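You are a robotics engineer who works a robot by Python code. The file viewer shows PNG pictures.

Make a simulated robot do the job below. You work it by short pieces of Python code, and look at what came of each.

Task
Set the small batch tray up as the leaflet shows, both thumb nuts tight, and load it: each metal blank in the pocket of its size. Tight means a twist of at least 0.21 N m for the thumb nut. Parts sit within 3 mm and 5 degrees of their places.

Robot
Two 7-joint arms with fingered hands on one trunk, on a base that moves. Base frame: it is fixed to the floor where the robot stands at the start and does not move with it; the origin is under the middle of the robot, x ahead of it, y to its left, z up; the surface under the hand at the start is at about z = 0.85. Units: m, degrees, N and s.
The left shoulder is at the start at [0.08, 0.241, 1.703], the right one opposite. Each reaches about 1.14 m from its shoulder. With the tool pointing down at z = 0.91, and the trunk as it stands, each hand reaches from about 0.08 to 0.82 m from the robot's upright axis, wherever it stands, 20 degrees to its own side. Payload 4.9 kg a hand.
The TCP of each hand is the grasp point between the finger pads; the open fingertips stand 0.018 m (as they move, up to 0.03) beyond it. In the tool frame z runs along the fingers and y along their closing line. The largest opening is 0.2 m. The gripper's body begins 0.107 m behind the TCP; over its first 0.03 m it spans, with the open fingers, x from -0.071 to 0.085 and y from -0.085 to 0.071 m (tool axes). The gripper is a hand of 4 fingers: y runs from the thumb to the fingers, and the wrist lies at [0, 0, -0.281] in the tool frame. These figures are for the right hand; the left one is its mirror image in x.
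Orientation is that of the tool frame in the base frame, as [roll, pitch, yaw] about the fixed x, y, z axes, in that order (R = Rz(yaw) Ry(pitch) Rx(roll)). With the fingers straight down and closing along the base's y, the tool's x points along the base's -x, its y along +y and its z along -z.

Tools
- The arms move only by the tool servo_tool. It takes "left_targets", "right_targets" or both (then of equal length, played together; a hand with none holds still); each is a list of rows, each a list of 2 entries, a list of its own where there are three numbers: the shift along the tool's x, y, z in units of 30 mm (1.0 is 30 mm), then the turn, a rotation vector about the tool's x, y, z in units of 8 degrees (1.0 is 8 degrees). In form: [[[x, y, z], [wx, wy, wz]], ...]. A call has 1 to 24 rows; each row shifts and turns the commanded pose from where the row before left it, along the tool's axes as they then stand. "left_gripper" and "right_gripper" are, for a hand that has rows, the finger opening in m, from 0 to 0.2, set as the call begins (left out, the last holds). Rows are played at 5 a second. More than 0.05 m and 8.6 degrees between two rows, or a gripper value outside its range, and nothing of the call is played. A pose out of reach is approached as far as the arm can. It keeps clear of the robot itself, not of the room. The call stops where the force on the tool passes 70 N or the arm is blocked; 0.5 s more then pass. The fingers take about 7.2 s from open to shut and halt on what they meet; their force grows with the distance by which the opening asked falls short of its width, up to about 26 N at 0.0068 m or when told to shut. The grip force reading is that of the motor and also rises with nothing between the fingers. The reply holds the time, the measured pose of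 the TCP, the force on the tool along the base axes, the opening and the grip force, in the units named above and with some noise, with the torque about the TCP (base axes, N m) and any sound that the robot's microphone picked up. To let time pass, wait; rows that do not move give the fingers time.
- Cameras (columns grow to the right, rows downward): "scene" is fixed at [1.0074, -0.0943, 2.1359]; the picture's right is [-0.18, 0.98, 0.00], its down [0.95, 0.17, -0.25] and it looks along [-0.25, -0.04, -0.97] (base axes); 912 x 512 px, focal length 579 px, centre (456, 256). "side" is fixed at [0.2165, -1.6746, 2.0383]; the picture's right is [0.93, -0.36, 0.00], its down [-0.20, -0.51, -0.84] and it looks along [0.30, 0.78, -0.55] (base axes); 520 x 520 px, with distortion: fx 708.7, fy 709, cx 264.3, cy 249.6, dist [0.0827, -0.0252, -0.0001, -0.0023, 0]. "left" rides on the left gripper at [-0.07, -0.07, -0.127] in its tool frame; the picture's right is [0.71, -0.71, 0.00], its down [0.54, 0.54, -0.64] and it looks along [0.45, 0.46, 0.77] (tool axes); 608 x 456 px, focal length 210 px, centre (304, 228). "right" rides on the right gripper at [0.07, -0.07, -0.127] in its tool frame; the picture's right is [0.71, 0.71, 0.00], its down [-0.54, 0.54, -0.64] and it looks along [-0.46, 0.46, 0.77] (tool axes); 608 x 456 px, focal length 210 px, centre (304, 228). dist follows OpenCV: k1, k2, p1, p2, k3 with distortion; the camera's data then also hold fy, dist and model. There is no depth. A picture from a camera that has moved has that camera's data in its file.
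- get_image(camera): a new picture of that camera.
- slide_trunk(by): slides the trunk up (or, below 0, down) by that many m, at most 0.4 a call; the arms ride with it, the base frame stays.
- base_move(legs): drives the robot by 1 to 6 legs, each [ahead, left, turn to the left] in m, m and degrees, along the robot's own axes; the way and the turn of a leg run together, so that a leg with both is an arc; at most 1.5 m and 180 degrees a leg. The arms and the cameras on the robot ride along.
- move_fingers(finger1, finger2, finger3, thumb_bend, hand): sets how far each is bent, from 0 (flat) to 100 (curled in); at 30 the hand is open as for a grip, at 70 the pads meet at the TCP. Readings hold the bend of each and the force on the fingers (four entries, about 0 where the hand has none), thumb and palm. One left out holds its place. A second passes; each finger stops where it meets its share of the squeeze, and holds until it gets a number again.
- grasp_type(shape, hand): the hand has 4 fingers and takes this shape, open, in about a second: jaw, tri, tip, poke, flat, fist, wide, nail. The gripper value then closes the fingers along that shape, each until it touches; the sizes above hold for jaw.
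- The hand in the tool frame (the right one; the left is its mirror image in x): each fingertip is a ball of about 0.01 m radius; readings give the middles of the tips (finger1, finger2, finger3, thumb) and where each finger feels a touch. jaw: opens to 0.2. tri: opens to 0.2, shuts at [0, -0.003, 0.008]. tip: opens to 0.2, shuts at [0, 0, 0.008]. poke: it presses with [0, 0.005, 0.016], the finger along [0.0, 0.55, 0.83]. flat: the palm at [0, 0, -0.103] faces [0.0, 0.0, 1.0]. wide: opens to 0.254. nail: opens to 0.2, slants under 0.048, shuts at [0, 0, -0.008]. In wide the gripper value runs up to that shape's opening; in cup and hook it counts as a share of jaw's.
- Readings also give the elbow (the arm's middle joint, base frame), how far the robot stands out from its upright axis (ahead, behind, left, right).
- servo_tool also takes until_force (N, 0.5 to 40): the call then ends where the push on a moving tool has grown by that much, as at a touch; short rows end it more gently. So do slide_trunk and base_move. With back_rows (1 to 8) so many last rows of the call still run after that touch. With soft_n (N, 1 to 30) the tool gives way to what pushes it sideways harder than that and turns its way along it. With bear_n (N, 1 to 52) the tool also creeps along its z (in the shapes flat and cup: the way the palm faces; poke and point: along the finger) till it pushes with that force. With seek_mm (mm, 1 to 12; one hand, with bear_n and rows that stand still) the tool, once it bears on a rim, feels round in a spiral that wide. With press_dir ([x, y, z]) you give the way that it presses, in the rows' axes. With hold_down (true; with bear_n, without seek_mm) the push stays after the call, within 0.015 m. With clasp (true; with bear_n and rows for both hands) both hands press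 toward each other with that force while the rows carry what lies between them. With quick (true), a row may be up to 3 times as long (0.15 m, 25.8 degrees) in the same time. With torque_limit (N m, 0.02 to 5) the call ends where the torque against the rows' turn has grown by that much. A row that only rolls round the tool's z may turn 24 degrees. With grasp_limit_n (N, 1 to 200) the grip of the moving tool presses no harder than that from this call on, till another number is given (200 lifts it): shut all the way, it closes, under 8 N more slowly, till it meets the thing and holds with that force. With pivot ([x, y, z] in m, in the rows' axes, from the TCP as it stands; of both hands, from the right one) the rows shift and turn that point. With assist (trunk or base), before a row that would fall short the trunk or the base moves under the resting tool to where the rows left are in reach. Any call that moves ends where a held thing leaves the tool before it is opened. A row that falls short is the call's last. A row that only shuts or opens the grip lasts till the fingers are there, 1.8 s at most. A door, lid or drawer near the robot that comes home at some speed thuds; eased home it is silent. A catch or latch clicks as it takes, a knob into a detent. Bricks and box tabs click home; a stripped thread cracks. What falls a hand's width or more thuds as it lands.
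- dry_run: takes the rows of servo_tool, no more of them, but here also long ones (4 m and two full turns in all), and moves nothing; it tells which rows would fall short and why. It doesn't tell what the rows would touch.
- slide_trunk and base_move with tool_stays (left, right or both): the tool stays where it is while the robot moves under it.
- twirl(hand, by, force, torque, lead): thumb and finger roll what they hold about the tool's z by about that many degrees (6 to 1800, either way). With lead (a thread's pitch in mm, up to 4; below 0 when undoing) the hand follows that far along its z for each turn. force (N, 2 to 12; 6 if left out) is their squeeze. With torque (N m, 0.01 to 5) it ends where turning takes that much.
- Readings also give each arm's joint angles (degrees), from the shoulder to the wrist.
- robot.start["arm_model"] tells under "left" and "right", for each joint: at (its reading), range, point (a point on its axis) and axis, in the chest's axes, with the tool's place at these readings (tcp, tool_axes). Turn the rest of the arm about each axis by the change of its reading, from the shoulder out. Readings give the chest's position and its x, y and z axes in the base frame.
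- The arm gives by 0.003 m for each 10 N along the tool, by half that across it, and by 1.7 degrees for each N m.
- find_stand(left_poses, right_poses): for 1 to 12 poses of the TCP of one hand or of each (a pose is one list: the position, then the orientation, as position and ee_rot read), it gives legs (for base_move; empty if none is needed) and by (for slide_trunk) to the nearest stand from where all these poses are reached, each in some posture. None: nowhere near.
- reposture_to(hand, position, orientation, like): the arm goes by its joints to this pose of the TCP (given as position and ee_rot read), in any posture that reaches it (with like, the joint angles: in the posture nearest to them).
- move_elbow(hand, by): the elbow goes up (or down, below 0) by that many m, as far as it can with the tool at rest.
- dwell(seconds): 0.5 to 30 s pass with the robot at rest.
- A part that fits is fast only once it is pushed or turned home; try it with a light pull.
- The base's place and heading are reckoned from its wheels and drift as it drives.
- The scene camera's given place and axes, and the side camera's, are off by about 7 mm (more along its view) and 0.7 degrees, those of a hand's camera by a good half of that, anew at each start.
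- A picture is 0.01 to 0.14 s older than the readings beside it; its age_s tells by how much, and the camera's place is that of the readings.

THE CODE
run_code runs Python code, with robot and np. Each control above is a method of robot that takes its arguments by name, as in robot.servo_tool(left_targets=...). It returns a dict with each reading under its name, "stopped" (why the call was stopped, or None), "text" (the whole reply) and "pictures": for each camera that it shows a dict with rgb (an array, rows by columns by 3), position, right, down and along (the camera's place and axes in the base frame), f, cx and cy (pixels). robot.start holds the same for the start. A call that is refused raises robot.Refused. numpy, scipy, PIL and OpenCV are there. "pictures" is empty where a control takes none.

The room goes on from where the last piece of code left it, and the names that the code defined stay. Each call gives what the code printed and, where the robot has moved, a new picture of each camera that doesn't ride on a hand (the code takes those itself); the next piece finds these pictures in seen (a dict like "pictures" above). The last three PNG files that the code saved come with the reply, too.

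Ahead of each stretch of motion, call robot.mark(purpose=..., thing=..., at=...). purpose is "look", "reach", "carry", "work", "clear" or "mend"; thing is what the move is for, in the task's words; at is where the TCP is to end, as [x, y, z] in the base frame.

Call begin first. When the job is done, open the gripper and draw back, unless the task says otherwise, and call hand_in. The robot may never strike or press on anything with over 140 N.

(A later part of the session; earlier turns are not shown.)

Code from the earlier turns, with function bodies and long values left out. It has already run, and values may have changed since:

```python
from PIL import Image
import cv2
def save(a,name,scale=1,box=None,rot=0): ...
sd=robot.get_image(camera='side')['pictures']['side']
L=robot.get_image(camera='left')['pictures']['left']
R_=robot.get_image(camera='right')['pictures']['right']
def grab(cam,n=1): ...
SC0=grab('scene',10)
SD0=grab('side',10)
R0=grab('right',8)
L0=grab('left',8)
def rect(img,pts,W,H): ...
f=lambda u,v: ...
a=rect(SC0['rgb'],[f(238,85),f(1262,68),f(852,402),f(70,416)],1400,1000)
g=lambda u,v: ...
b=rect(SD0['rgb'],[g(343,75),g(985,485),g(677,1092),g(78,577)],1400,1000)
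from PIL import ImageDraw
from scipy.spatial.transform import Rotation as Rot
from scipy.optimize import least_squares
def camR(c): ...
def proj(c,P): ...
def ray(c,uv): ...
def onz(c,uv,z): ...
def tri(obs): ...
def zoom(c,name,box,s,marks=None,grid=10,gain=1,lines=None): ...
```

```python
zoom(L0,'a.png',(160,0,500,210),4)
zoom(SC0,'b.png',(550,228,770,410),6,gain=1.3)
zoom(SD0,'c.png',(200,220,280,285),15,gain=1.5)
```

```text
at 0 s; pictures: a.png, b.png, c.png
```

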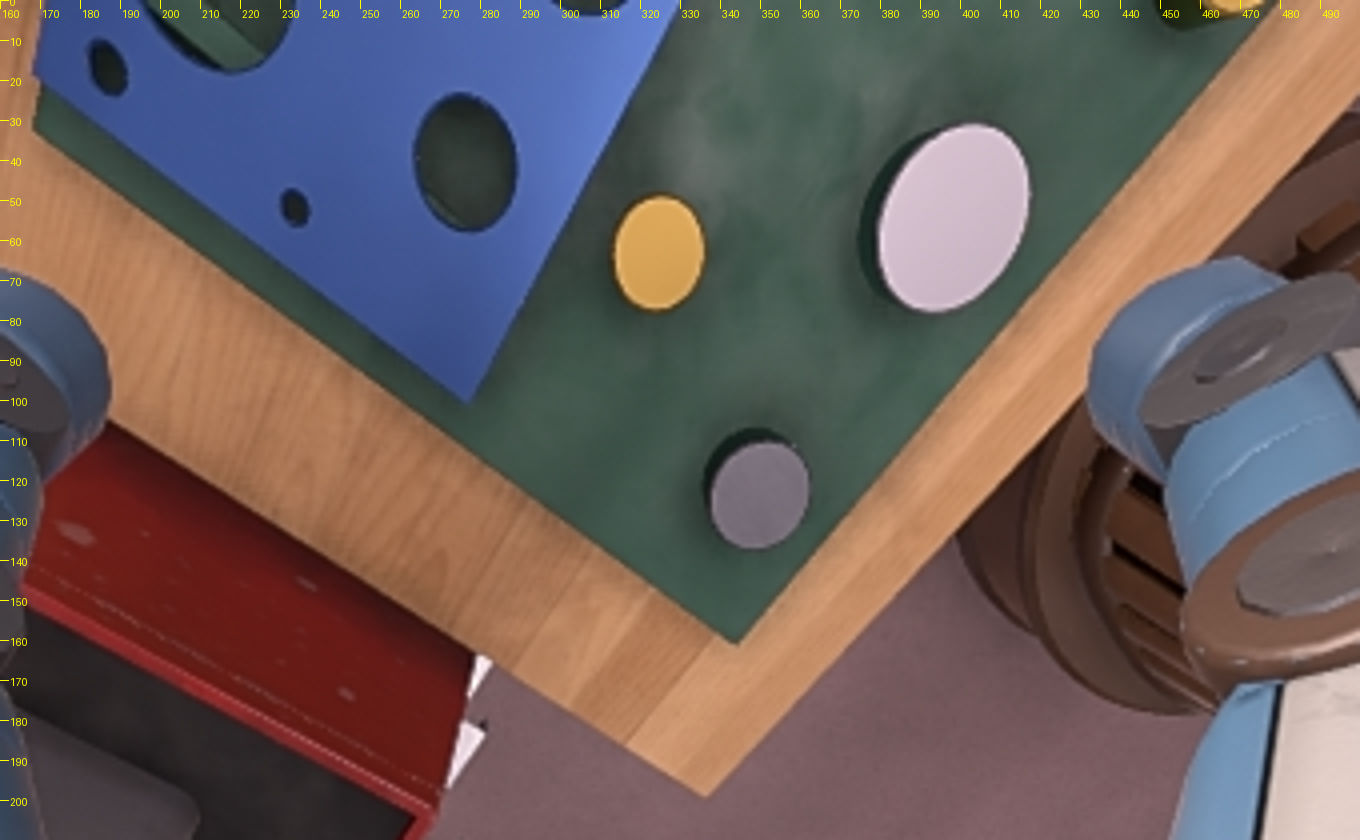

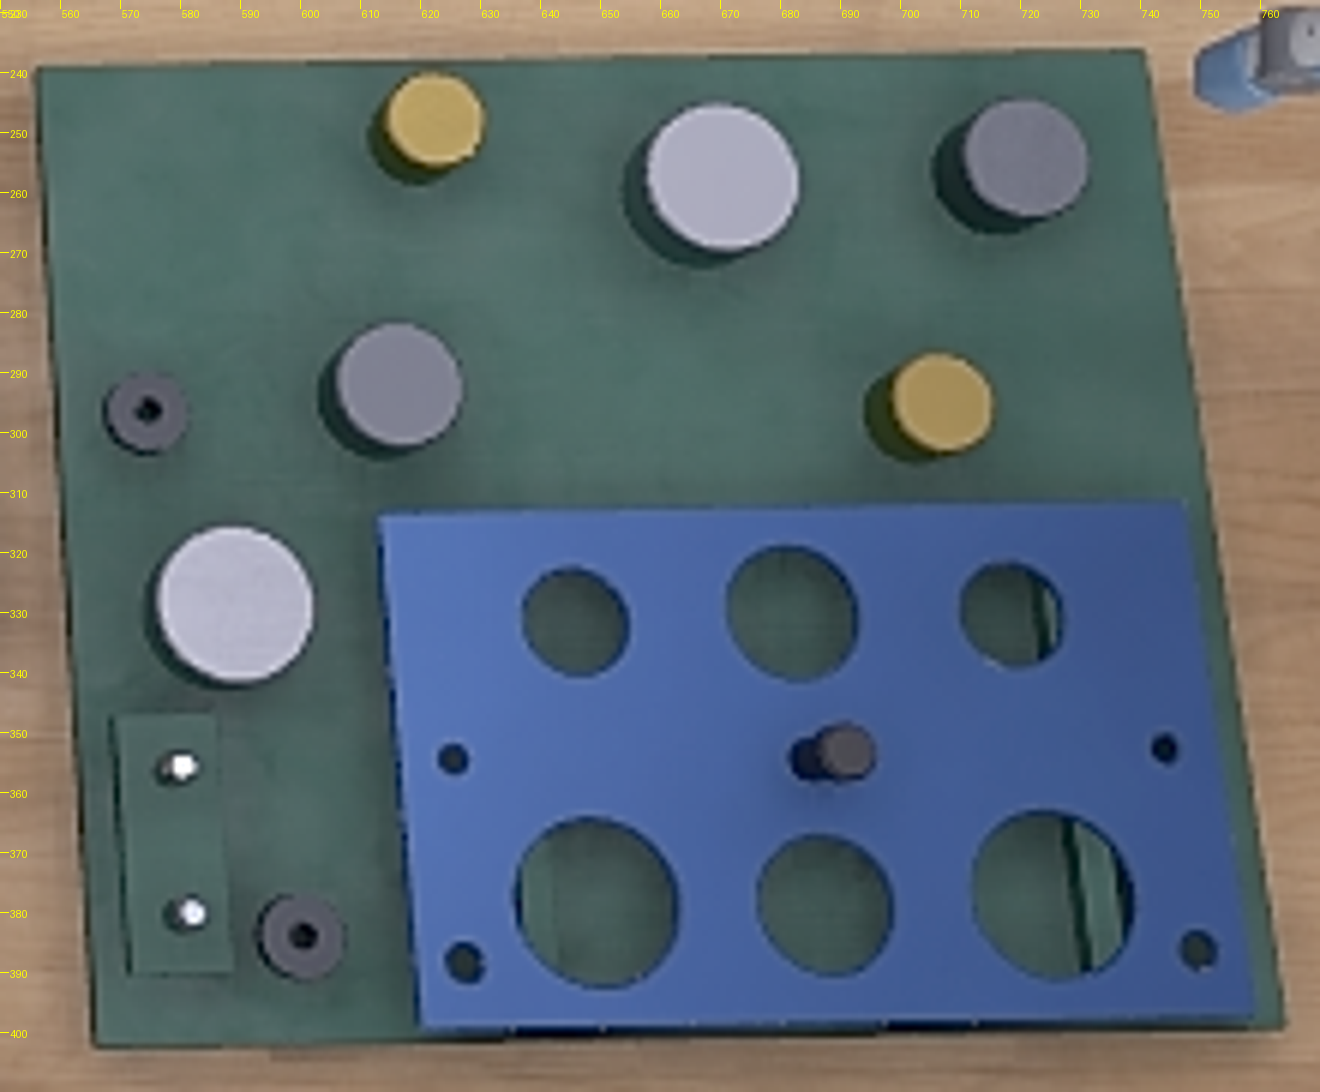

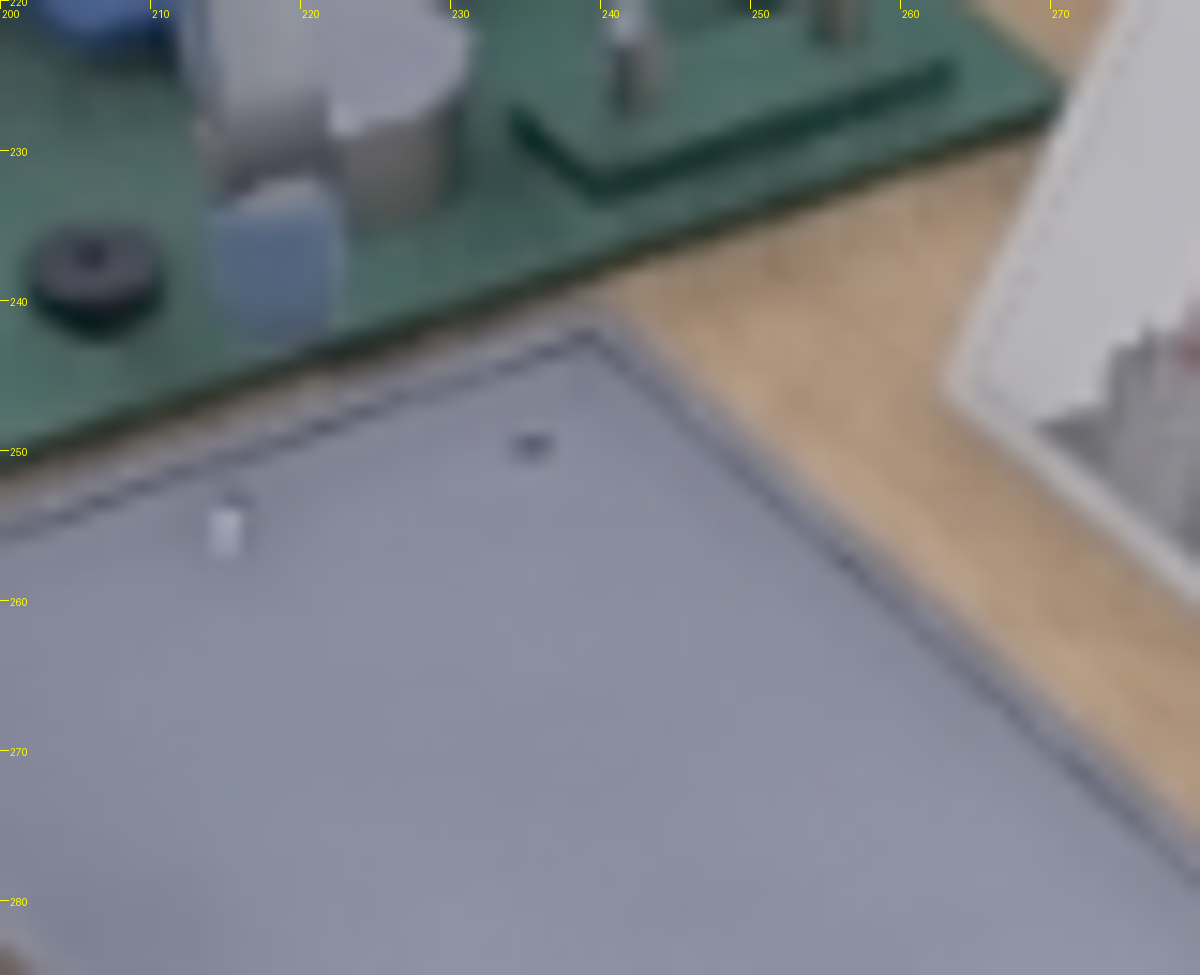

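```python
def Z(box,s,d): return {k:np.array([box[0]+v[0]/s,box[1]+v[1]/s]) for k,v in d.items()}
VIEWS={}
def addview(name,kind,cam,obs,sig=0.5):
    if name in VIEWS: VIEWS[name]['obs'].update(obs)
    else: VIEWS[name]=dict(kind=kind,cam=cam,obs=dict(obs),sig=sig)
addview('SC0','scene',SC0,Z((550,228),6,dict(matA=(38,68),matB=(1143,49),matC=(1286,1025),matD=(96,1044),plA=(380,516),plB=(1185,500),plC=(1257,1016),plD=(421,1027),psR=(453,759),psL=(1164,748),pdR=(464,962),pdL=(1198,949),Y1=(436,119),W1=(723,177),G1=(1026,157),G2=(400,384),Y2=(943,402),W2=(235,604),N1=(148,410),N2=(304,935),D1=(182,765),D2=(192,912))),0.3)
addview('SC0','scene',SC0,Z((385,230),6,dict(trA=(85,88),trB=(940,76),trC=(972,636),trD=(80,650),HR=(171,548),HL=(878,538))))
addview('R0','right',R0,Z((160,45),5,dict(trA=(243,60),trB=(1083,680),trC=(755,1006),trD=(58,660),HR=(176,626),HL=(748,928))),0.4)
addview('R0','right',R0,Z((285,175),8,dict(matA=(848,66),matD=(68,818),N1=(568,503),N2=(285,875),G2=(809,646),W2=(471,709),plA=(670,688),plD=(320,955),psR=(523,851),pdR=(388,944),D1=(295,785),D2=(207,857))))
addview('SD0','side',SD0,Z((110,170),6,dict(matA=(370,538),matB=(47,192),matD=(968,338),G1=(166,171),W1=(257,250),G2=(490,312),N1=(577,405),N2=(843,267),D1=(792,305),D2=(873,281),trA=(738,884),trB=(421,541),trC=(782,421),trD=(1130,731),HR=(1028,731),HL=(752,478),plA=(577,314),plD=(857,224),plB=(340,100),psR=(698,252))),0.4)
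addview('L0','left',L0,Z((160,0),4,dict(matB=(738,645),matC=(32,130),plB=(468,405),plC=(32,73),psL=(295,208),pdL=(108,67),Y2=(659,253),W1=(954,218),G1=(760,494))),0.5)
CAL={k:np.zeros(6) for k in ('scene','side','left','right')}
def corr(c,d):
    # d: shift (camera axes), rotation (camera axes)
    M=camR(c); U,_,Vt=np.linalg.svd(M); M=U@Vt
    o=dict(c); o['position']=c['position']+d[:3]@M
    M2=Rot.from_rotvec(d[3:]).as_matrix().T@M
    o['right'],o['down'],o['along']=M2
    return o
def C(c,kind): return corr(c,CAL[kind])
PTS={}
SAMEZ=[['matA','matB','matC','matD'],['plA','plB','plC','plD','psR','psL','pdR','pdL'],['trA','trB','trC','trD'],['HR','HL'],['N1','N2'],['D1','D2'],['G1','G2'],['W1','W2'],['Y1','Y2']]
FIX=[]  # (name, xyz, sig3)
def bundle(verbose=True):
    kinds=list(CAL); vn=[k for k,v in VIEWS.items() if v['kind'] in('left','right')]
    names=sorted({n for v in VIEWS.values() for n in v['obs']})
    x0=[np.concatenate([CAL[k] for k in kinds]),np.zeros(6*len(vn))]
    for n in names:
        if n not in PTS:
            o=[(C(v['cam'],v['kind']),v['obs'][n]) for v in VIEWS.values() if n in v['obs']]
            PTS[n]=tri(o)[0] if len(o)>1 else onz(o[0][0],o[0][1],0.87)
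        x0.append(PTS[n])
    x0=np.concatenate(x0); off=24+6*len(vn)
    def res(x,rep=False):
        P={n:x[off+3*i:off+3+3*i] for i,n in enumerate(names)}; r=[]
        for i,k in enumerate(kinds):
            s=1 if k in('scene','side') else .55
            r+=[x[6*i:6*i+3]/(s*np.array([.005,.005,.008])),x[6*i+3:6*i+6]/(s*np.radians(.5))]
        for j,k in enumerate(vn): r+=[x[24+6*j:27+6*j]/0.0002,x[27+6*j:30+6*j]/np.radians(0.04)]
        for k,v in VIEWS.items():
            i=kinds.index(v['kind']); d=x[6*i:6*i+6].copy()
            if k in vn: j=vn.index(k); d+=x[24+6*j:30+6*j]
            c=corr(v['cam'],d)
            e=proj(c,np.array([P[n] for n in v['obs']]))-np.array(list(v['obs'].values()))
            if rep: print(k,'rms',round(np.sqrt((e**2).mean()),2),{n:ee.round(1).tolist() for n,ee in zip(v['obs'],e) if np.abs(ee).max()>2*v['sig']})
            r.append(e.ravel()/v['sig'])
        for g_ in SAMEZ:
            z=np.array([P[n][2] for n in g_ if n in P]); 
            if len(z): r.append((z-z.mean())/0.0002)
        for n,p,s in FIX: r.append((P[n]-p)/s)
        r.append(np.array([(P[n][2]-0.87)/1. for n in names]))
        return np.concatenate(r)
    s=least_squares(res,x0,x_scale=1e-3,loss='soft_l1',f_scale=2)
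    for i,k in enumerate(kinds): CAL[k]=s.x[6*i:6*i+6]
    cov=np.linalg.inv(s.jac.T@s.jac); sd_=np.sqrt(np.diag(cov))
    for i,n in enumerate(names): PTS[n]=s.x[off+3*i:off+3+3*i]
    if verbose:
        res(s.x,True)
        for k in kinds: print(k,CAL[k][:3]*1000,np.degrees(CAL[k][3:]))
        for i,n in enumerate(names): print(n,PTS[n],(sd_[off+3*i:off+3+3*i]*1000).round(1))
bundle()
```

```text
SC0 rms 0.1 {}
R0 rms 0.23 {}
SD0 rms 0.27 {}
L0 rms 0.2 {}
scene [ 0.7885  1.8368 20.5142] [-0.2665 -0.1057  0.6575]
side [ 6.4363 -2.4358 -3.99  ] [0.2843 0.2068 0.4945]
left [-0.3761  0.6208 -0.6162] [ 0.0937 -0.1608 -0.0089]
right [ 1.0844 -0.9157 -2.5468] [0.2252 0.0579 0.1706]
D1 [0.8642 0.1388 0.8963] [2.6 2.6 3.3]
D2 [0.9129 0.1477 0.8962] [2.6 2.6 3.3]
G1 [0.5962 0.4167 0.8925] [2.7 3.1 3.3]
G2 [0.7171 0.2011 0.8925] [2.5 2.6 3.3]
HL [0.8024 0.031  0.8705] [2.5 2.5 3.2]
HR [ 0.848  -0.2194  0.8705] [2.5 2.6 3.2]
N1 [0.7382 0.1155 0.8803] [2.4 2.5 3.3]
N2 [0.9132 0.1901 0.8804] [2.7 2.7 3.4]
W1 [0.6218 0.3084 0.8937] [2.6 2.9 3.3]
W2 [0.8048 0.1515 0.8937] [2.5 2.6 3.3]
Y1 [0.617  0.2045 0.8929] [2.6 2.7 3.9]
Y2 [0.6918 0.3923 0.8929] [2.7 3.1 3.8]
matA [0.612  0.0627 0.8624] [2.4 2.5 3.3]
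matB [0.5368 0.4705 0.8624] [2.9 3.4 3.3]
matC [0.8863 0.5353 0.8624] [3.  3.6 3.3]
matD [0.9606 0.1269 0.8624] [2.7 2.7 3.3]
pdL [0.8671 0.4949 0.8813] [2.9 3.4 3.4]
pdR [0.9134 0.2453 0.8813] [2.7 2.8 3.4]
plA [0.7632 0.2013 0.8813] [2.5 2.6 3.4]
plB [0.7106 0.484  0.8813] [2.8 3.3 3.4]
plC [0.886  0.5157 0.8813] [3.  3.5 3.4]
plD [0.9373 0.233  0.8813] [2.7 2.8 3.4]
psL [0.7995 0.4807 0.8813] [2.8 3.3 3.4]
psR [0.8448 0.2352 0.8814] [2.6 2.7 3.4]
trA [ 0.6848 -0.2811  0.8742] [2.4 2.6 3.1]
trB [0.6285 0.0306 0.8742] [2.4 2.5 3.1]
trC [0.8324 0.0679 0.8742] [2.5 2.5 3.1]
trD [ 0.8892 -0.2439  0.8742] [2.6 2.6 3.1]
at 0 s; pictures: none, as the robot has not moved
```

```python
TH=np.radians(10.3); eu=np.array([np.cos(TH),np.sin(TH),0]); ev=np.array([-np.sin(TH),np.cos(TH),0])
def uvz(P): return np.array([P@eu,P@ev,P[2]])
sc=C(SC0,'scene'); sdc=C(SD0,'side')
for n,a,b in [('leaf bottom L',(527,362),(263,246)),('leaf top L',(551,444),(304,158)),('leaf top R',(296,452),(399,217)),('sill corner',(251,495),(432,190))]:
    P,e=tri([(sc,np.array(a,float)),(sdc,np.array(b,float))]); print(n,P,uvz(P),e)
for n,a in [('table near',(500,218)),('table far',(100,509)),('tbl corner',(774,214))]:
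    P=onz(sc,a,0.858); print(n,P,uvz(P))
for n in PTS: print(n,uvz(PTS[n]))
poses=[[*PTS[n][:2],0.885,180,0,125] for n in ('D2','N2','HR','G1','Y1')]+[[*PTS['HR'][:2],0.98,180,0,125]]
print(robot.find_stand(left_poses=[[float(x) for x in p] for p in poses])['text'])
zoom(SD0,'a.png',(240,60,520,330),4)
```

```text
leaf bottom L [0.893  0.0347 0.8586] [ 0.8848 -0.1255  0.8586] [array([-0.2741,  0.4005]), array([-0.3317, -0.047 ])]
leaf top L [1.04   0.0656 1.1163] [ 1.035  -0.1215  1.1163] [array([ 0.0695, -0.1061]), array([0.0688, 0.0043])]
leaf top R [ 1.1212 -0.3447  1.1175] [ 1.0415 -0.5397  1.1175] [array([ 0.2062, -0.2531]), array([ 0.1936, -0.0281])]
sill corner [ 1.1837 -0.3773  1.1983] [ 1.0972 -0.5829  1.1983] [array([-0.9272,  1.084 ]), array([-0.7544,  0.1707])]
table near [ 0.5813 -0.0691  0.858 ] [ 0.5596 -0.1719  0.858 ]
table far [ 1.3244 -0.7758  0.858 ] [ 1.1644 -1.0001  0.858 ]
tbl corner [0.4699 0.545  0.858 ] [0.5597 0.4522 0.858 ]
D1 [ 0.8751 -0.0179  0.8963]
D2 [ 0.9246 -0.0179  0.8962]
G1 [0.6611 0.3034 0.8925]
G2 [0.7415 0.0697 0.8925]
HL [ 0.7951 -0.113   0.8705]
HR [ 0.7951 -0.3675  0.8705]
N1 [ 0.747  -0.0184  0.8803]
N2 [0.9325 0.0238 0.8804]
W1 [0.6669 0.1923 0.8937]
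W2 [0.8189 0.0052 0.8937]
Y1 [0.6436 0.0908 0.8929]
Y2 [0.7508 0.2623 0.8929]
matA [ 0.6133 -0.0477  0.8624]
matB [0.6122 0.3669 0.8624]
matC [0.9677 0.3682 0.8624]
matD [ 0.9679 -0.0469  0.8624]
pdL [0.9417 0.3318 0.8813]
pdR [0.9426 0.078  0.8813]
plA [0.7869 0.0616 0.8813]
plB [0.7857 0.3491 0.8813]
plC [0.9639 0.349  0.8813]
plD [0.9638 0.0616 0.8813]
psL [0.8726 0.33   0.8813]
psR [0.8733 0.0804 0.8814]
trA [ 0.6235 -0.399   0.8742]
trB [ 0.6239 -0.0823  0.8742]
trC [ 0.8311 -0.082   0.8742]
trD [ 0.8312 -0.399   0.8742]
legs: [[0.15, -0.075, 0.0], [0.0, 0.0, -15.0]]
by: -0.3
at 0 s; pictures: scene, side, a.png
```

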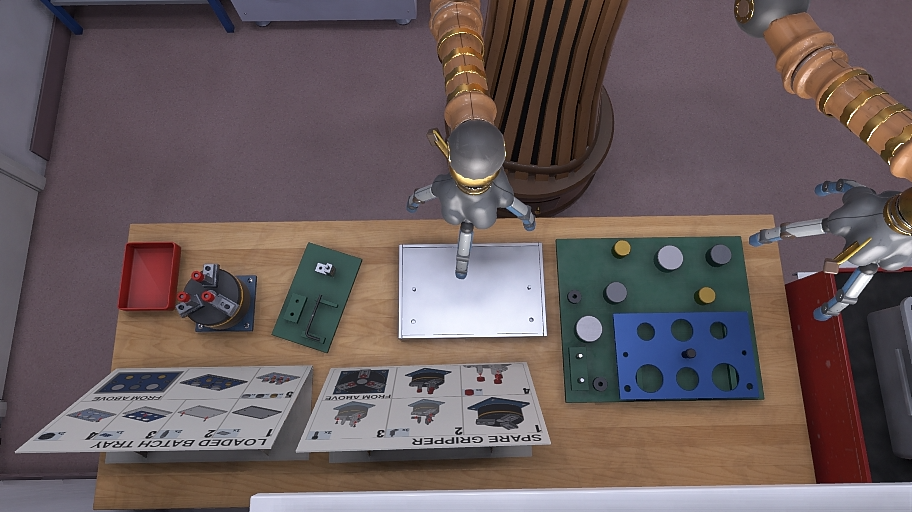

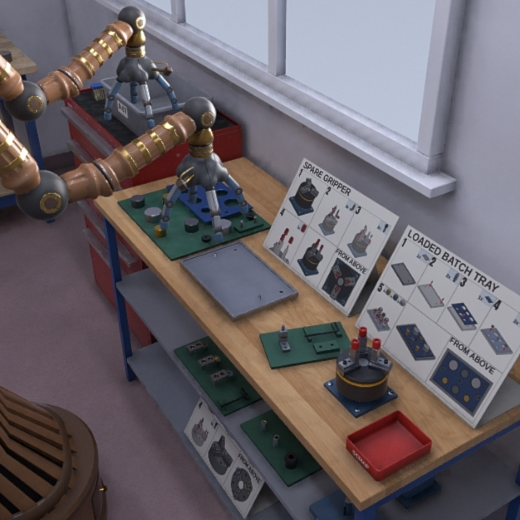

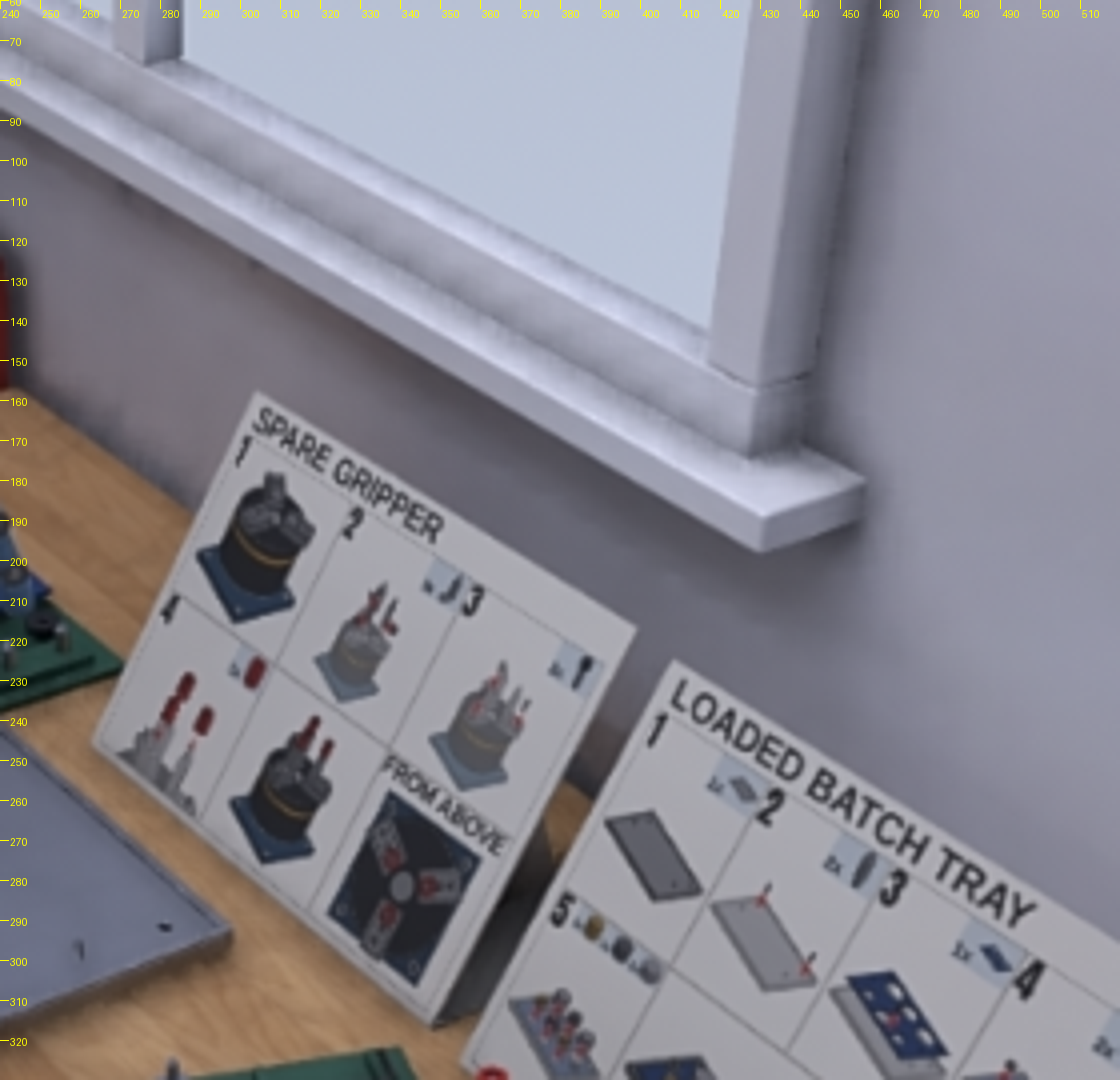

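```python
AM=robot.start['arm_model']
def fk(hand,q):
    m=AM[hand]; R=np.eye(3); t=np.zeros(3); pts=[]
    for i in range(7):
        p=np.array(m['point'][i]); a=np.array(m['axis'][i]); a=a/np.linalg.norm(a)
        pts.append(R@p+t)
        Ri=Rot.from_rotvec(a*np.radians(q[i]-m['at'][i])).as_matrix()
        t=R@(p-Ri@p)+t; R=R@Ri
    return R@np.array(m['tcp'])+t, R@np.array(m['tool_axes']).T, pts
def Rdown(yaw): return Rot.from_euler('xyz',[180,0,yaw],degrees=True).as_matrix()
def ik(hand,P,Rm,base,q0,dz=0):
    Rb=Rot.from_euler('z',base[2],degrees=True).as_matrix(); pc=np.array([base[0],base[1],1.7023+dz])+Rb@np.array([.006,.002,0])
    Pc=Rb.T@(P-pc); Rc=Rb.T@Rm; rg=np.array(AM[hand]['range'])
    def r(q):
        p,R,_=fk(hand,q); return np.r_[(p-Pc)*1000,Rot.from_matrix(R@Rc.T).as_rotvec()*300,(q-q0)*0.01]
    s=least_squares(r,np.clip(q0,rg[:,0]+1,rg[:,1]-1),bounds=(rg[:,0],rg[:,1]))
    return s.x,np.abs(s.fun[:6]).max(),Rb@fk(hand,s.x)[2][3]+pc
for base,dz in [((0.17,-0.05,-25),-0.05),((0.18,0,-30),-0.08),((0.18,-0.05,-20),-0.1)]:
    print(base,dz); q=np.array(AM['left']['at'])
    Rb=Rot.from_euler('z',base[2],degrees=True).as_matrix()
    for h in('left','right'):
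        P=Rb@np.array(robot.start[h+'_position'])+[base[0],base[1],dz]; print(h,'rides to',P,uvz(P))
    for n,z in [('D1',1.0),('D1',.89),('HL',.89),('D2',.89),('HR',.88),('psL',.9),('G1',.88),('G1',.98),('Y1',.98)]:
        q,e,el=ik('left',np.r_[PTS[n][:2],z],Rdown(125),base,q,dz); print(n,z,q.round(0),round(e,2),el.round(2))
```

```text
(0.17, -0.05, -25) -0.05
left rides to [0.9632 0.1058 1.1199] [ 0.9665 -0.0681  1.1199]
right rides to [ 0.721  -0.4449  1.0517] [ 0.6299 -0.5666  1.0517]
D1 1.0 [  16.    9.   10.   95.   -2. -104.   33.] 0.0 [0.45 0.13 1.22]
D1 0.89 [ 17.   9.  10.  81.  -2. -89.  33.] 0.0 [0.45 0.13 1.22]
HL 0.89 [  9.   2.   3.  89.  -0. -91.  48.] 0.0 [0.4  0.12 1.21]
D2 0.89 [ 21.  15.   8.  72.  -2. -87.  32.] 0.0 [0.5  0.13 1.23]
HR 0.88 [-10.  23.  -0.  59.   0. -82.  70.] 0.0 [0.52 0.01 1.26]
psL 0.9 [ 47.  16.  21.  73.  -6. -88.  -7.] 0.0 [0.49 0.21 1.24]
G1 0.88 [ 49. -11.  20.  99.   3. -89.  -9.] 0.0 [0.3  0.13 1.21]
G1 0.98 [  49.  -10.   21.  113.    4. -103.   -9.] 0.0 [0.3  0.13 1.21]
Y1 0.98 [  43.  -22.   -3.  123.   -1. -101.   19.] 0.0 [0.22 0.09 1.22]
(0.18, 0, -30) -0.08
left rides to [0.9837 0.0861 1.0899] [ 0.9833 -0.0912  1.0899]
right rides to [ 0.6945 -0.4414  1.0217] [ 0.6044 -0.5585  1.0217]
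D1 1.0 [  16.    7.   11.  103.   -1. -109.   37.] 0.0 [0.46 0.16 1.18]
D1 0.89 [ 16.   5.  11.  89.  -1. -94.  38.] 0.0 [0.45 0.16 1.18]
HL 0.89 [  9.  -0.   4.  95.   0. -95.  53.] 0.0 [0.41 0.16 1.18]
D2 0.89 [ 20.  11.   9.  81.  -2. -93.  36.] 0.0 [0.5  0.15 1.19]
HR 0.88 [-10.  22.   1.  65.  -0. -87.  74.] 0.0 [0.53 0.04 1.22]
psL 0.9 [ 42.  11.  28.  85.  -5. -94.  -6.] 0.0 [0.48 0.21 1.19]
G1 0.88 [ 46. -17.  23. 108.   7. -92.  -3.] 0.0 [0.27 0.16 1.18]
G1 0.98 [  47.  -16.   25.  121.    7. -106.   -3.] 0.0 [0.28 0.16 1.18]
Y1 0.98 [  41.  -26.   -2.  130.   -1. -104.   25.] 0.0 [0.21 0.14 1.2 ]
(0.18, -0.05, -20) -0.1
left rides to [0.9566 0.1743 1.0699] [0.9723 0.0005 1.0699]
right rides to [ 0.7634 -0.3953  1.0017] [ 0.6804 -0.5255  1.0017]
D1 1.0 [  13.   11.    7.  100.   -1. -111.   35.] 0.0 [0.46 0.14 1.17]
D1 0.89 [ 13.   9.   7.  87.  -1. -96.  35.] 0.0 [0.45 0.14 1.17]
HL 0.89 [  5.   3.   0.  94.   0. -97.  49.] 0.0 [0.4  0.13 1.16]
D2 0.89 [ 16.  16.   5.  78.  -1. -94.  34.] 0.0 [0.5  0.14 1.18]
HR 0.88 [-14.  24.  -3.  65.   1. -89.  72.] 0.0 [0.52 0.03 1.21]
psL 0.9 [ 41.  15.  20.  81.  -5. -95.  -5.] 0.0 [0.48 0.22 1.18]
G1 0.88 [ 43. -12.  19. 107.   4. -96.  -6.] 0.0 [0.29 0.14 1.16]
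G1 0.98 [  43.  -10.   20.  119.    3. -110.   -7.] 0.0 [0.3  0.15 1.16]
Y1 0.98 [  36.  -21.   -4.  129.   -1. -108.   22.] 0.0 [0.22 0.11 1.17]
at 0 s; pictures: none, as the robot has not moved
```

```python
ST=dict(robot.start)
def upd(r,show=True):
    for k,v in r.items():
        if k!='pictures': ST[k]=v
    if show:
        print('t',r.get('time_s'),'stopped:',r['stopped'])
        for k in ('left_position','left_ee_rot','left_ft_force','left_ft_torque','left_finger_gap','left_grasp_force','left_finger forces','left_fingertips','left_joint angles'):
            print('  ',k[5:],r.get(k))
        ex={k:v for k,v in r.items() if k not in robot.start}
        if ex: print('  extra',ex)
    return r
def pose(): return np.array(ST['left_position']),Rot.from_euler('xyz',ST['left_ee_rot'],degrees=True).as_matrix()
def mkrows(P0,R0_,Ps,Rs):
    rows=[]
    for P,R in zip(Ps,Rs):
        rows.append([(R0_.T@(P-P0)/0.03).tolist(),(np.degrees(Rot.from_matrix(R0_.T@R).as_rotvec())/8).tolist()]); P0,R0_=P,R
    return rows
def path(wps,yaw=None,step=0.04,rstep=7.5,rad=0.03,nmin=2,rspan=(0,1),Rt=None):
    P0,Ra=pose(); W=[P0]+[np.array(w,float) for w in wps]
    Rb=Rt if Rt is not None else (Ra if yaw is None else Rdown(yaw))
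    pts=[W[0]]
    for i in range(1,len(W)-1):
        a=W[i-1]-W[i]; b=W[i+1]-W[i]; la,lb=np.linalg.norm(a),np.linalg.norm(b)
        A=W[i]+a/la*min(rad,la*.5); B=W[i]+b/lb*min(rad,lb*.5)
        for t in np.linspace(0,1,12): pts.append((1-t)**2*A+2*t*(1-t)*W[i]+t*t*B)
    pts.append(W[-1]); pts=np.array(pts)
    s=np.r_[0,np.cumsum(np.linalg.norm(np.diff(pts,axis=0),axis=1))]; Ltot=s[-1]
    rv=Rot.from_matrix(Ra.T@Rb).as_rotvec()
    for n in range(nmin,25):
        w=np.minimum(1,np.minimum(np.arange(n)+.6,n-np.arange(n)-.4)/2.6); fr=np.cumsum(w)/w.sum()
        fr_r=np.clip((fr-rspan[0])/(rspan[1]-rspan[0]),0,1)
        if np.diff(np.r_[0,fr]).max()*Ltot<=step and np.diff(np.r_[0,fr_r]).max()*np.degrees(np.linalg.norm(rv))<=rstep: break
    Ps=[np.array([np.interp(x*Ltot,s,pts[:,k]) for k in range(3)]) for x in fr]
    Rs=[Ra@Rot.from_rotvec(rv*x).as_matrix() for x in fr_r]
    return mkrows(P0,Ra,Ps,Rs)
STILL=[[0,0,0],[0,0,0]]
def go(wps,yaw=None,grip=None,still=0,kw={},show=True,**a):
    rows=path(wps,yaw,**a)+[STILL]*still
    k=dict(kw)
    if grip is not None: k['left_gripper']=float(grip)
    return upd(robot.servo_tool(left_targets=rows[:24],**k),show)
def mark(p,t,at): robot.mark(purpose=p,thing=t,at=[round(float(x),4) for x in at])
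q=np.array(AM['left']['at'])
for n,z in [('D1',1.0),('HL',.89),('D2',.89),('HR',.88),('psL',.9),('G1',.88),('G1',.98),('Y1',.98)]:
    q,e,el=ik('left',np.r_[PTS[n][:2],z],Rdown(125),(0.17,-0.03,-37),q,0); print(n,z,q.round(0),round(e,2),el.round(2))
print(robot.dry_run(left_targets=path([[0.78,0.22,1.03]],125))['text'])
mark('reach','dowel',[0.864,0.139,0.897])
upd(robot.grasp_type(shape='tip',hand='left'))
r=go([[0.78,0.22,1.03]],125,grip=0.04)
print(r['text'])
L1=grab('left',6); SC1=grab('scene',4); SD1=grab('side',4)
save(L1['rgb'],'a.png',2)
```

```text
D1 1.0 [ 23.   4.  18.  95.  -1. -99.  31.] 0.0 [0.45 0.11 1.26]
HL 0.89 [ 16.  -2.  10.  86.   0. -84.  47.] 0.0 [0.4  0.11 1.25]
D2 0.89 [ 29.  12.  15.  69.  -3. -81.  29.] 0.0 [0.51 0.11 1.27]
HR 0.88 [ -2.  19.   5.  58.  -2. -77.  69.] 0.0 [0.52 0.   1.29]
psL 0.9 [ 59.  16.  27.  67.  -8. -81. -12.] 0.0 [0.52 0.19 1.28]
G1 0.88 [ 61. -11.  25.  92.   4. -82. -14.] 0.0 [0.33 0.11 1.26]
G1 0.98 [ 61. -12.  25. 107.   5. -96. -13.] 0.0 [0.32 0.11 1.26]
Y1 0.98 [ 58. -26.  -0. 119.  -0. -93.  14.] 0.0 [0.23 0.06 1.28]
every row is in reach
left fingertips at the last pose, as now bent (base frame): [[0.841, 0.129, 1.024], [0.869, 0.282, 1.024], [0.716, 0.309, 1.024], [0.688, 0.156, 1.024]]
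t 0.9 stopped: None
   position [0.6527, 0.4764, 1.1703]
   ee_rot [-179.9, -0.1, -179.9]
   ft_force [0.3, -1.0, 0.1]
   ft_torque [0.01, -0.03, -0.03]
   finger_gap 0.1999
   grasp_force 0.0
   finger forces [0.1, 0.1, 0.0, 0.0, 0.0, 0.0]
   fingertips [[-0.1449, -0.0002, -0.0125], [-0.0003, 0.1097, 0.008], [0.1459, -0.0003, -0.013], [-0.0002, -0.1095, 0.0079]]
   joint angles [13.9, 24.9, 11.6, 91.1, -5.3, -115.3, 63.2]
t 3.6 stopped: None
   position [0.7795, 0.219, 1.0291]
   ee_rot [179.8, -0.1, 125.0]
   ft_force [0.7, 0.2, -0.5]
   ft_torque [0.02, 0.03, -0.06]
   finger_gap 0.046
   grasp_force 0.0
   finger forces [0.1, 0.1, 0.0, 0.1, 0.0, 0.0]
   fingertips [[-0.1462, 0.0, -0.0129], [-0.0002, 0.0305, 0.0085], [0.1455, 0.0, -0.0122], [-0.0008, -0.0329, 0.0084]]
   joint angles [-0.7, 33.4, -2.5, 57.2, 1.2, -90.3, 37.9]
  extra {"left joints allow a turn about the tool's z of": [230.0, -150.0]}
time_s: 3.6
left_position: [0.7795, 0.219, 1.0291]
left_ee_rot: [179.8, -0.1, 125.0]
left_ft_force: [0.7, 0.2, -0.5]
left_ft_torque: [0.02, 0.03, -0.06]
left_finger_gap: 0.046
left_grasp_force: 0.0
left_shape: tip
left_bend: [0.0, 62.0, 0.0, 60.0]
left_finger forces: [0.1, 0.1, 0.0, 0.1, 0.0, 0.0]
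left_fingertips: [[-0.1462, 0.0, -0.0129], [-0.0002, 0.0305, 0.0085], [0.1455, 0.0, -0.0122], [-0.0008, -0.0329, 0.0084]]
left_joint angles: [-0.7, 33.4, -2.5, 57.2, 1.2, -90.3, 37.9]
left_elbow: [0.3603, 0.2399, 1.3515]
right_position: [0.6654, -0.1258, 1.1024]
right_ee_rot: [-180.0, -0.2, 180.0]
right_ft_force: [0.6, -0.5, 0.2]
right_ft_torque: [0.02, 0.0, -0.01]
right_finger_gap: 0.1998
right_grasp_force: 0.2
right_shape: jaw
right_bend: [30.0, 30.0, 30.0, 30.0]
right_finger forces: [0.1, 0.1, 0.1, 0.0, 0.0, 0.0]
right_fingertips: [[0.1088, 0.0003, 0.0084], [0.0, 0.1085, 0.0077], [-0.1088, 0.0002, 0.0083], [-0.0006, -0.1099, 0.0083]]
right_joint angles: [-1.1, 19.7, -13.3, 89.2, 4.6, -108.2, -74.9]
right_elbow: [0.2706, -0.2293, 1.2963]
left joints allow a turn about the tool's z of: [230.0, -150.0]
trunk travel left (down, up): [-0.721, 0.119]
robot x, y, heading: [-0.0, 0.0002, -0.0]
stands out: [0.879, 0.3, 0.354, 0.32]
chest position: [0.0079, 0.0002, 1.7023]
chest axes: [[1.0, 0.0, -0.0046], [0.0, 1.0, -0.0002], [0.0046, 0.0002, 1.0]]
at 4 s; pictures: scene, side, a.png
```

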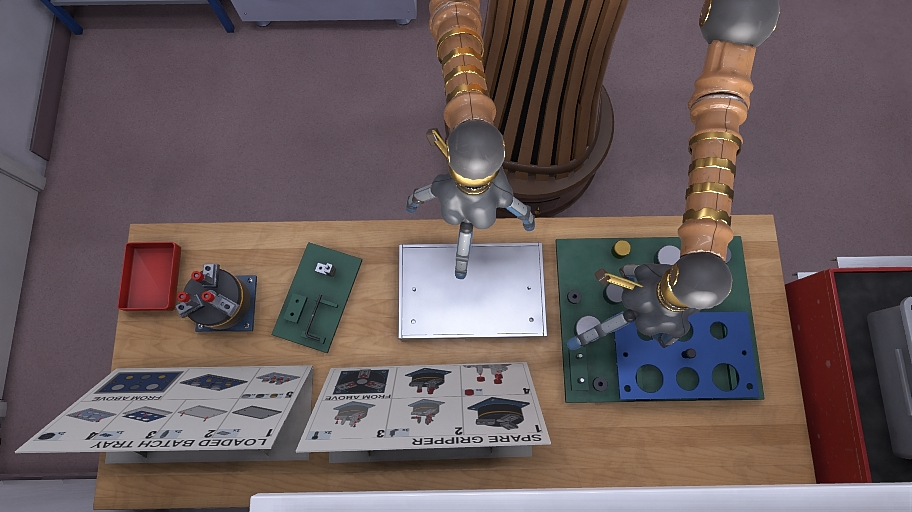

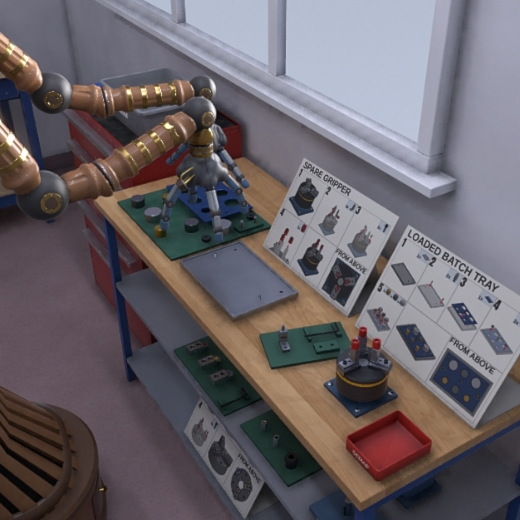

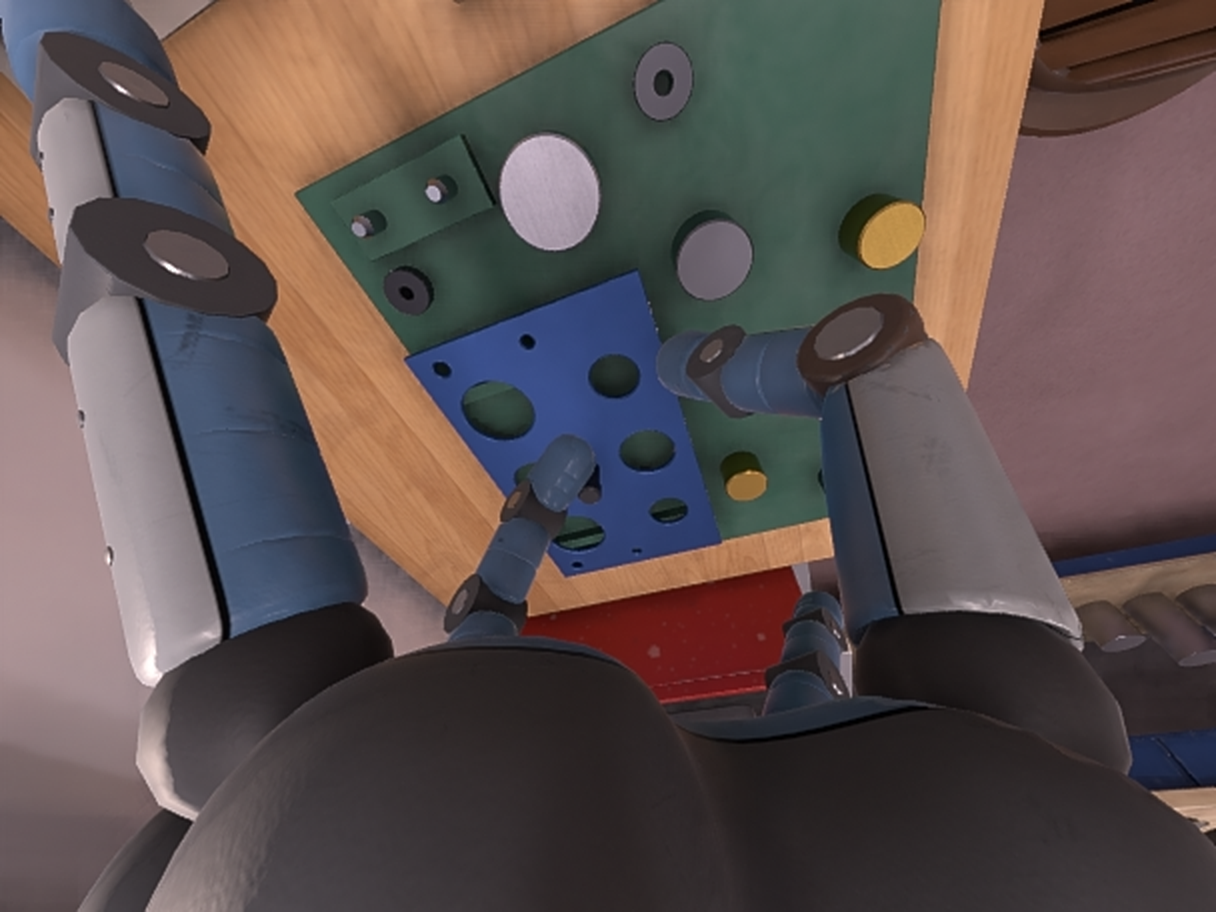

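```python
r=upd(robot.base_move(legs=[[0.174,0.026,-37]],tool_stays='left'))
print(r['robot x, y, heading'],r['right_position'],r['chest position'],r['left_elbow'])
L2=grab('left',6); R2=grab('right',4)
c=C(L1,'left'); zoom(c,'a.png',(140,10,400,300),4,marks=proj(c,np.array(list(PTS.values()))),gain=1.3)
c=C(L2,'left'); zoom(c,'b.png',(140,10,400,300),4,marks=proj(c,np.array(list(PTS.values()))),gain=1.3)
save(R2['rgb'],'c.png',2)
```

```text
t 9.6 stopped: None
   position [0.7788, 0.2241, 1.0307]
   ee_rot [180.0, 0.0, 125.3]
   ft_force [0.0, -0.1, 0.6]
   ft_torque [-0.01, 0.06, 0.03]
   finger_gap 0.0408
   grasp_force 0.0
   finger forces [0.1, 0.1, 0.0, 0.1, 0.1, 0.0]
   fingertips [[-0.1462, 0.0, -0.0129], [-0.0002, 0.0288, 0.0083], [0.1455, 0.0, -0.0122], [0.0007, -0.0296, 0.0083]]
   joint angles [29.2, -5.9, 20.8, 109.3, 2.1, -103.6, 22.3]
[0.1762, -0.0321, -36.3] [0.6326, -0.5274, 1.1017] [0.1766, -0.0309, 1.7029] [0.3761, 0.1298, 1.255]
at 10 s; pictures: scene, side, a.png, b.png, c.png
```

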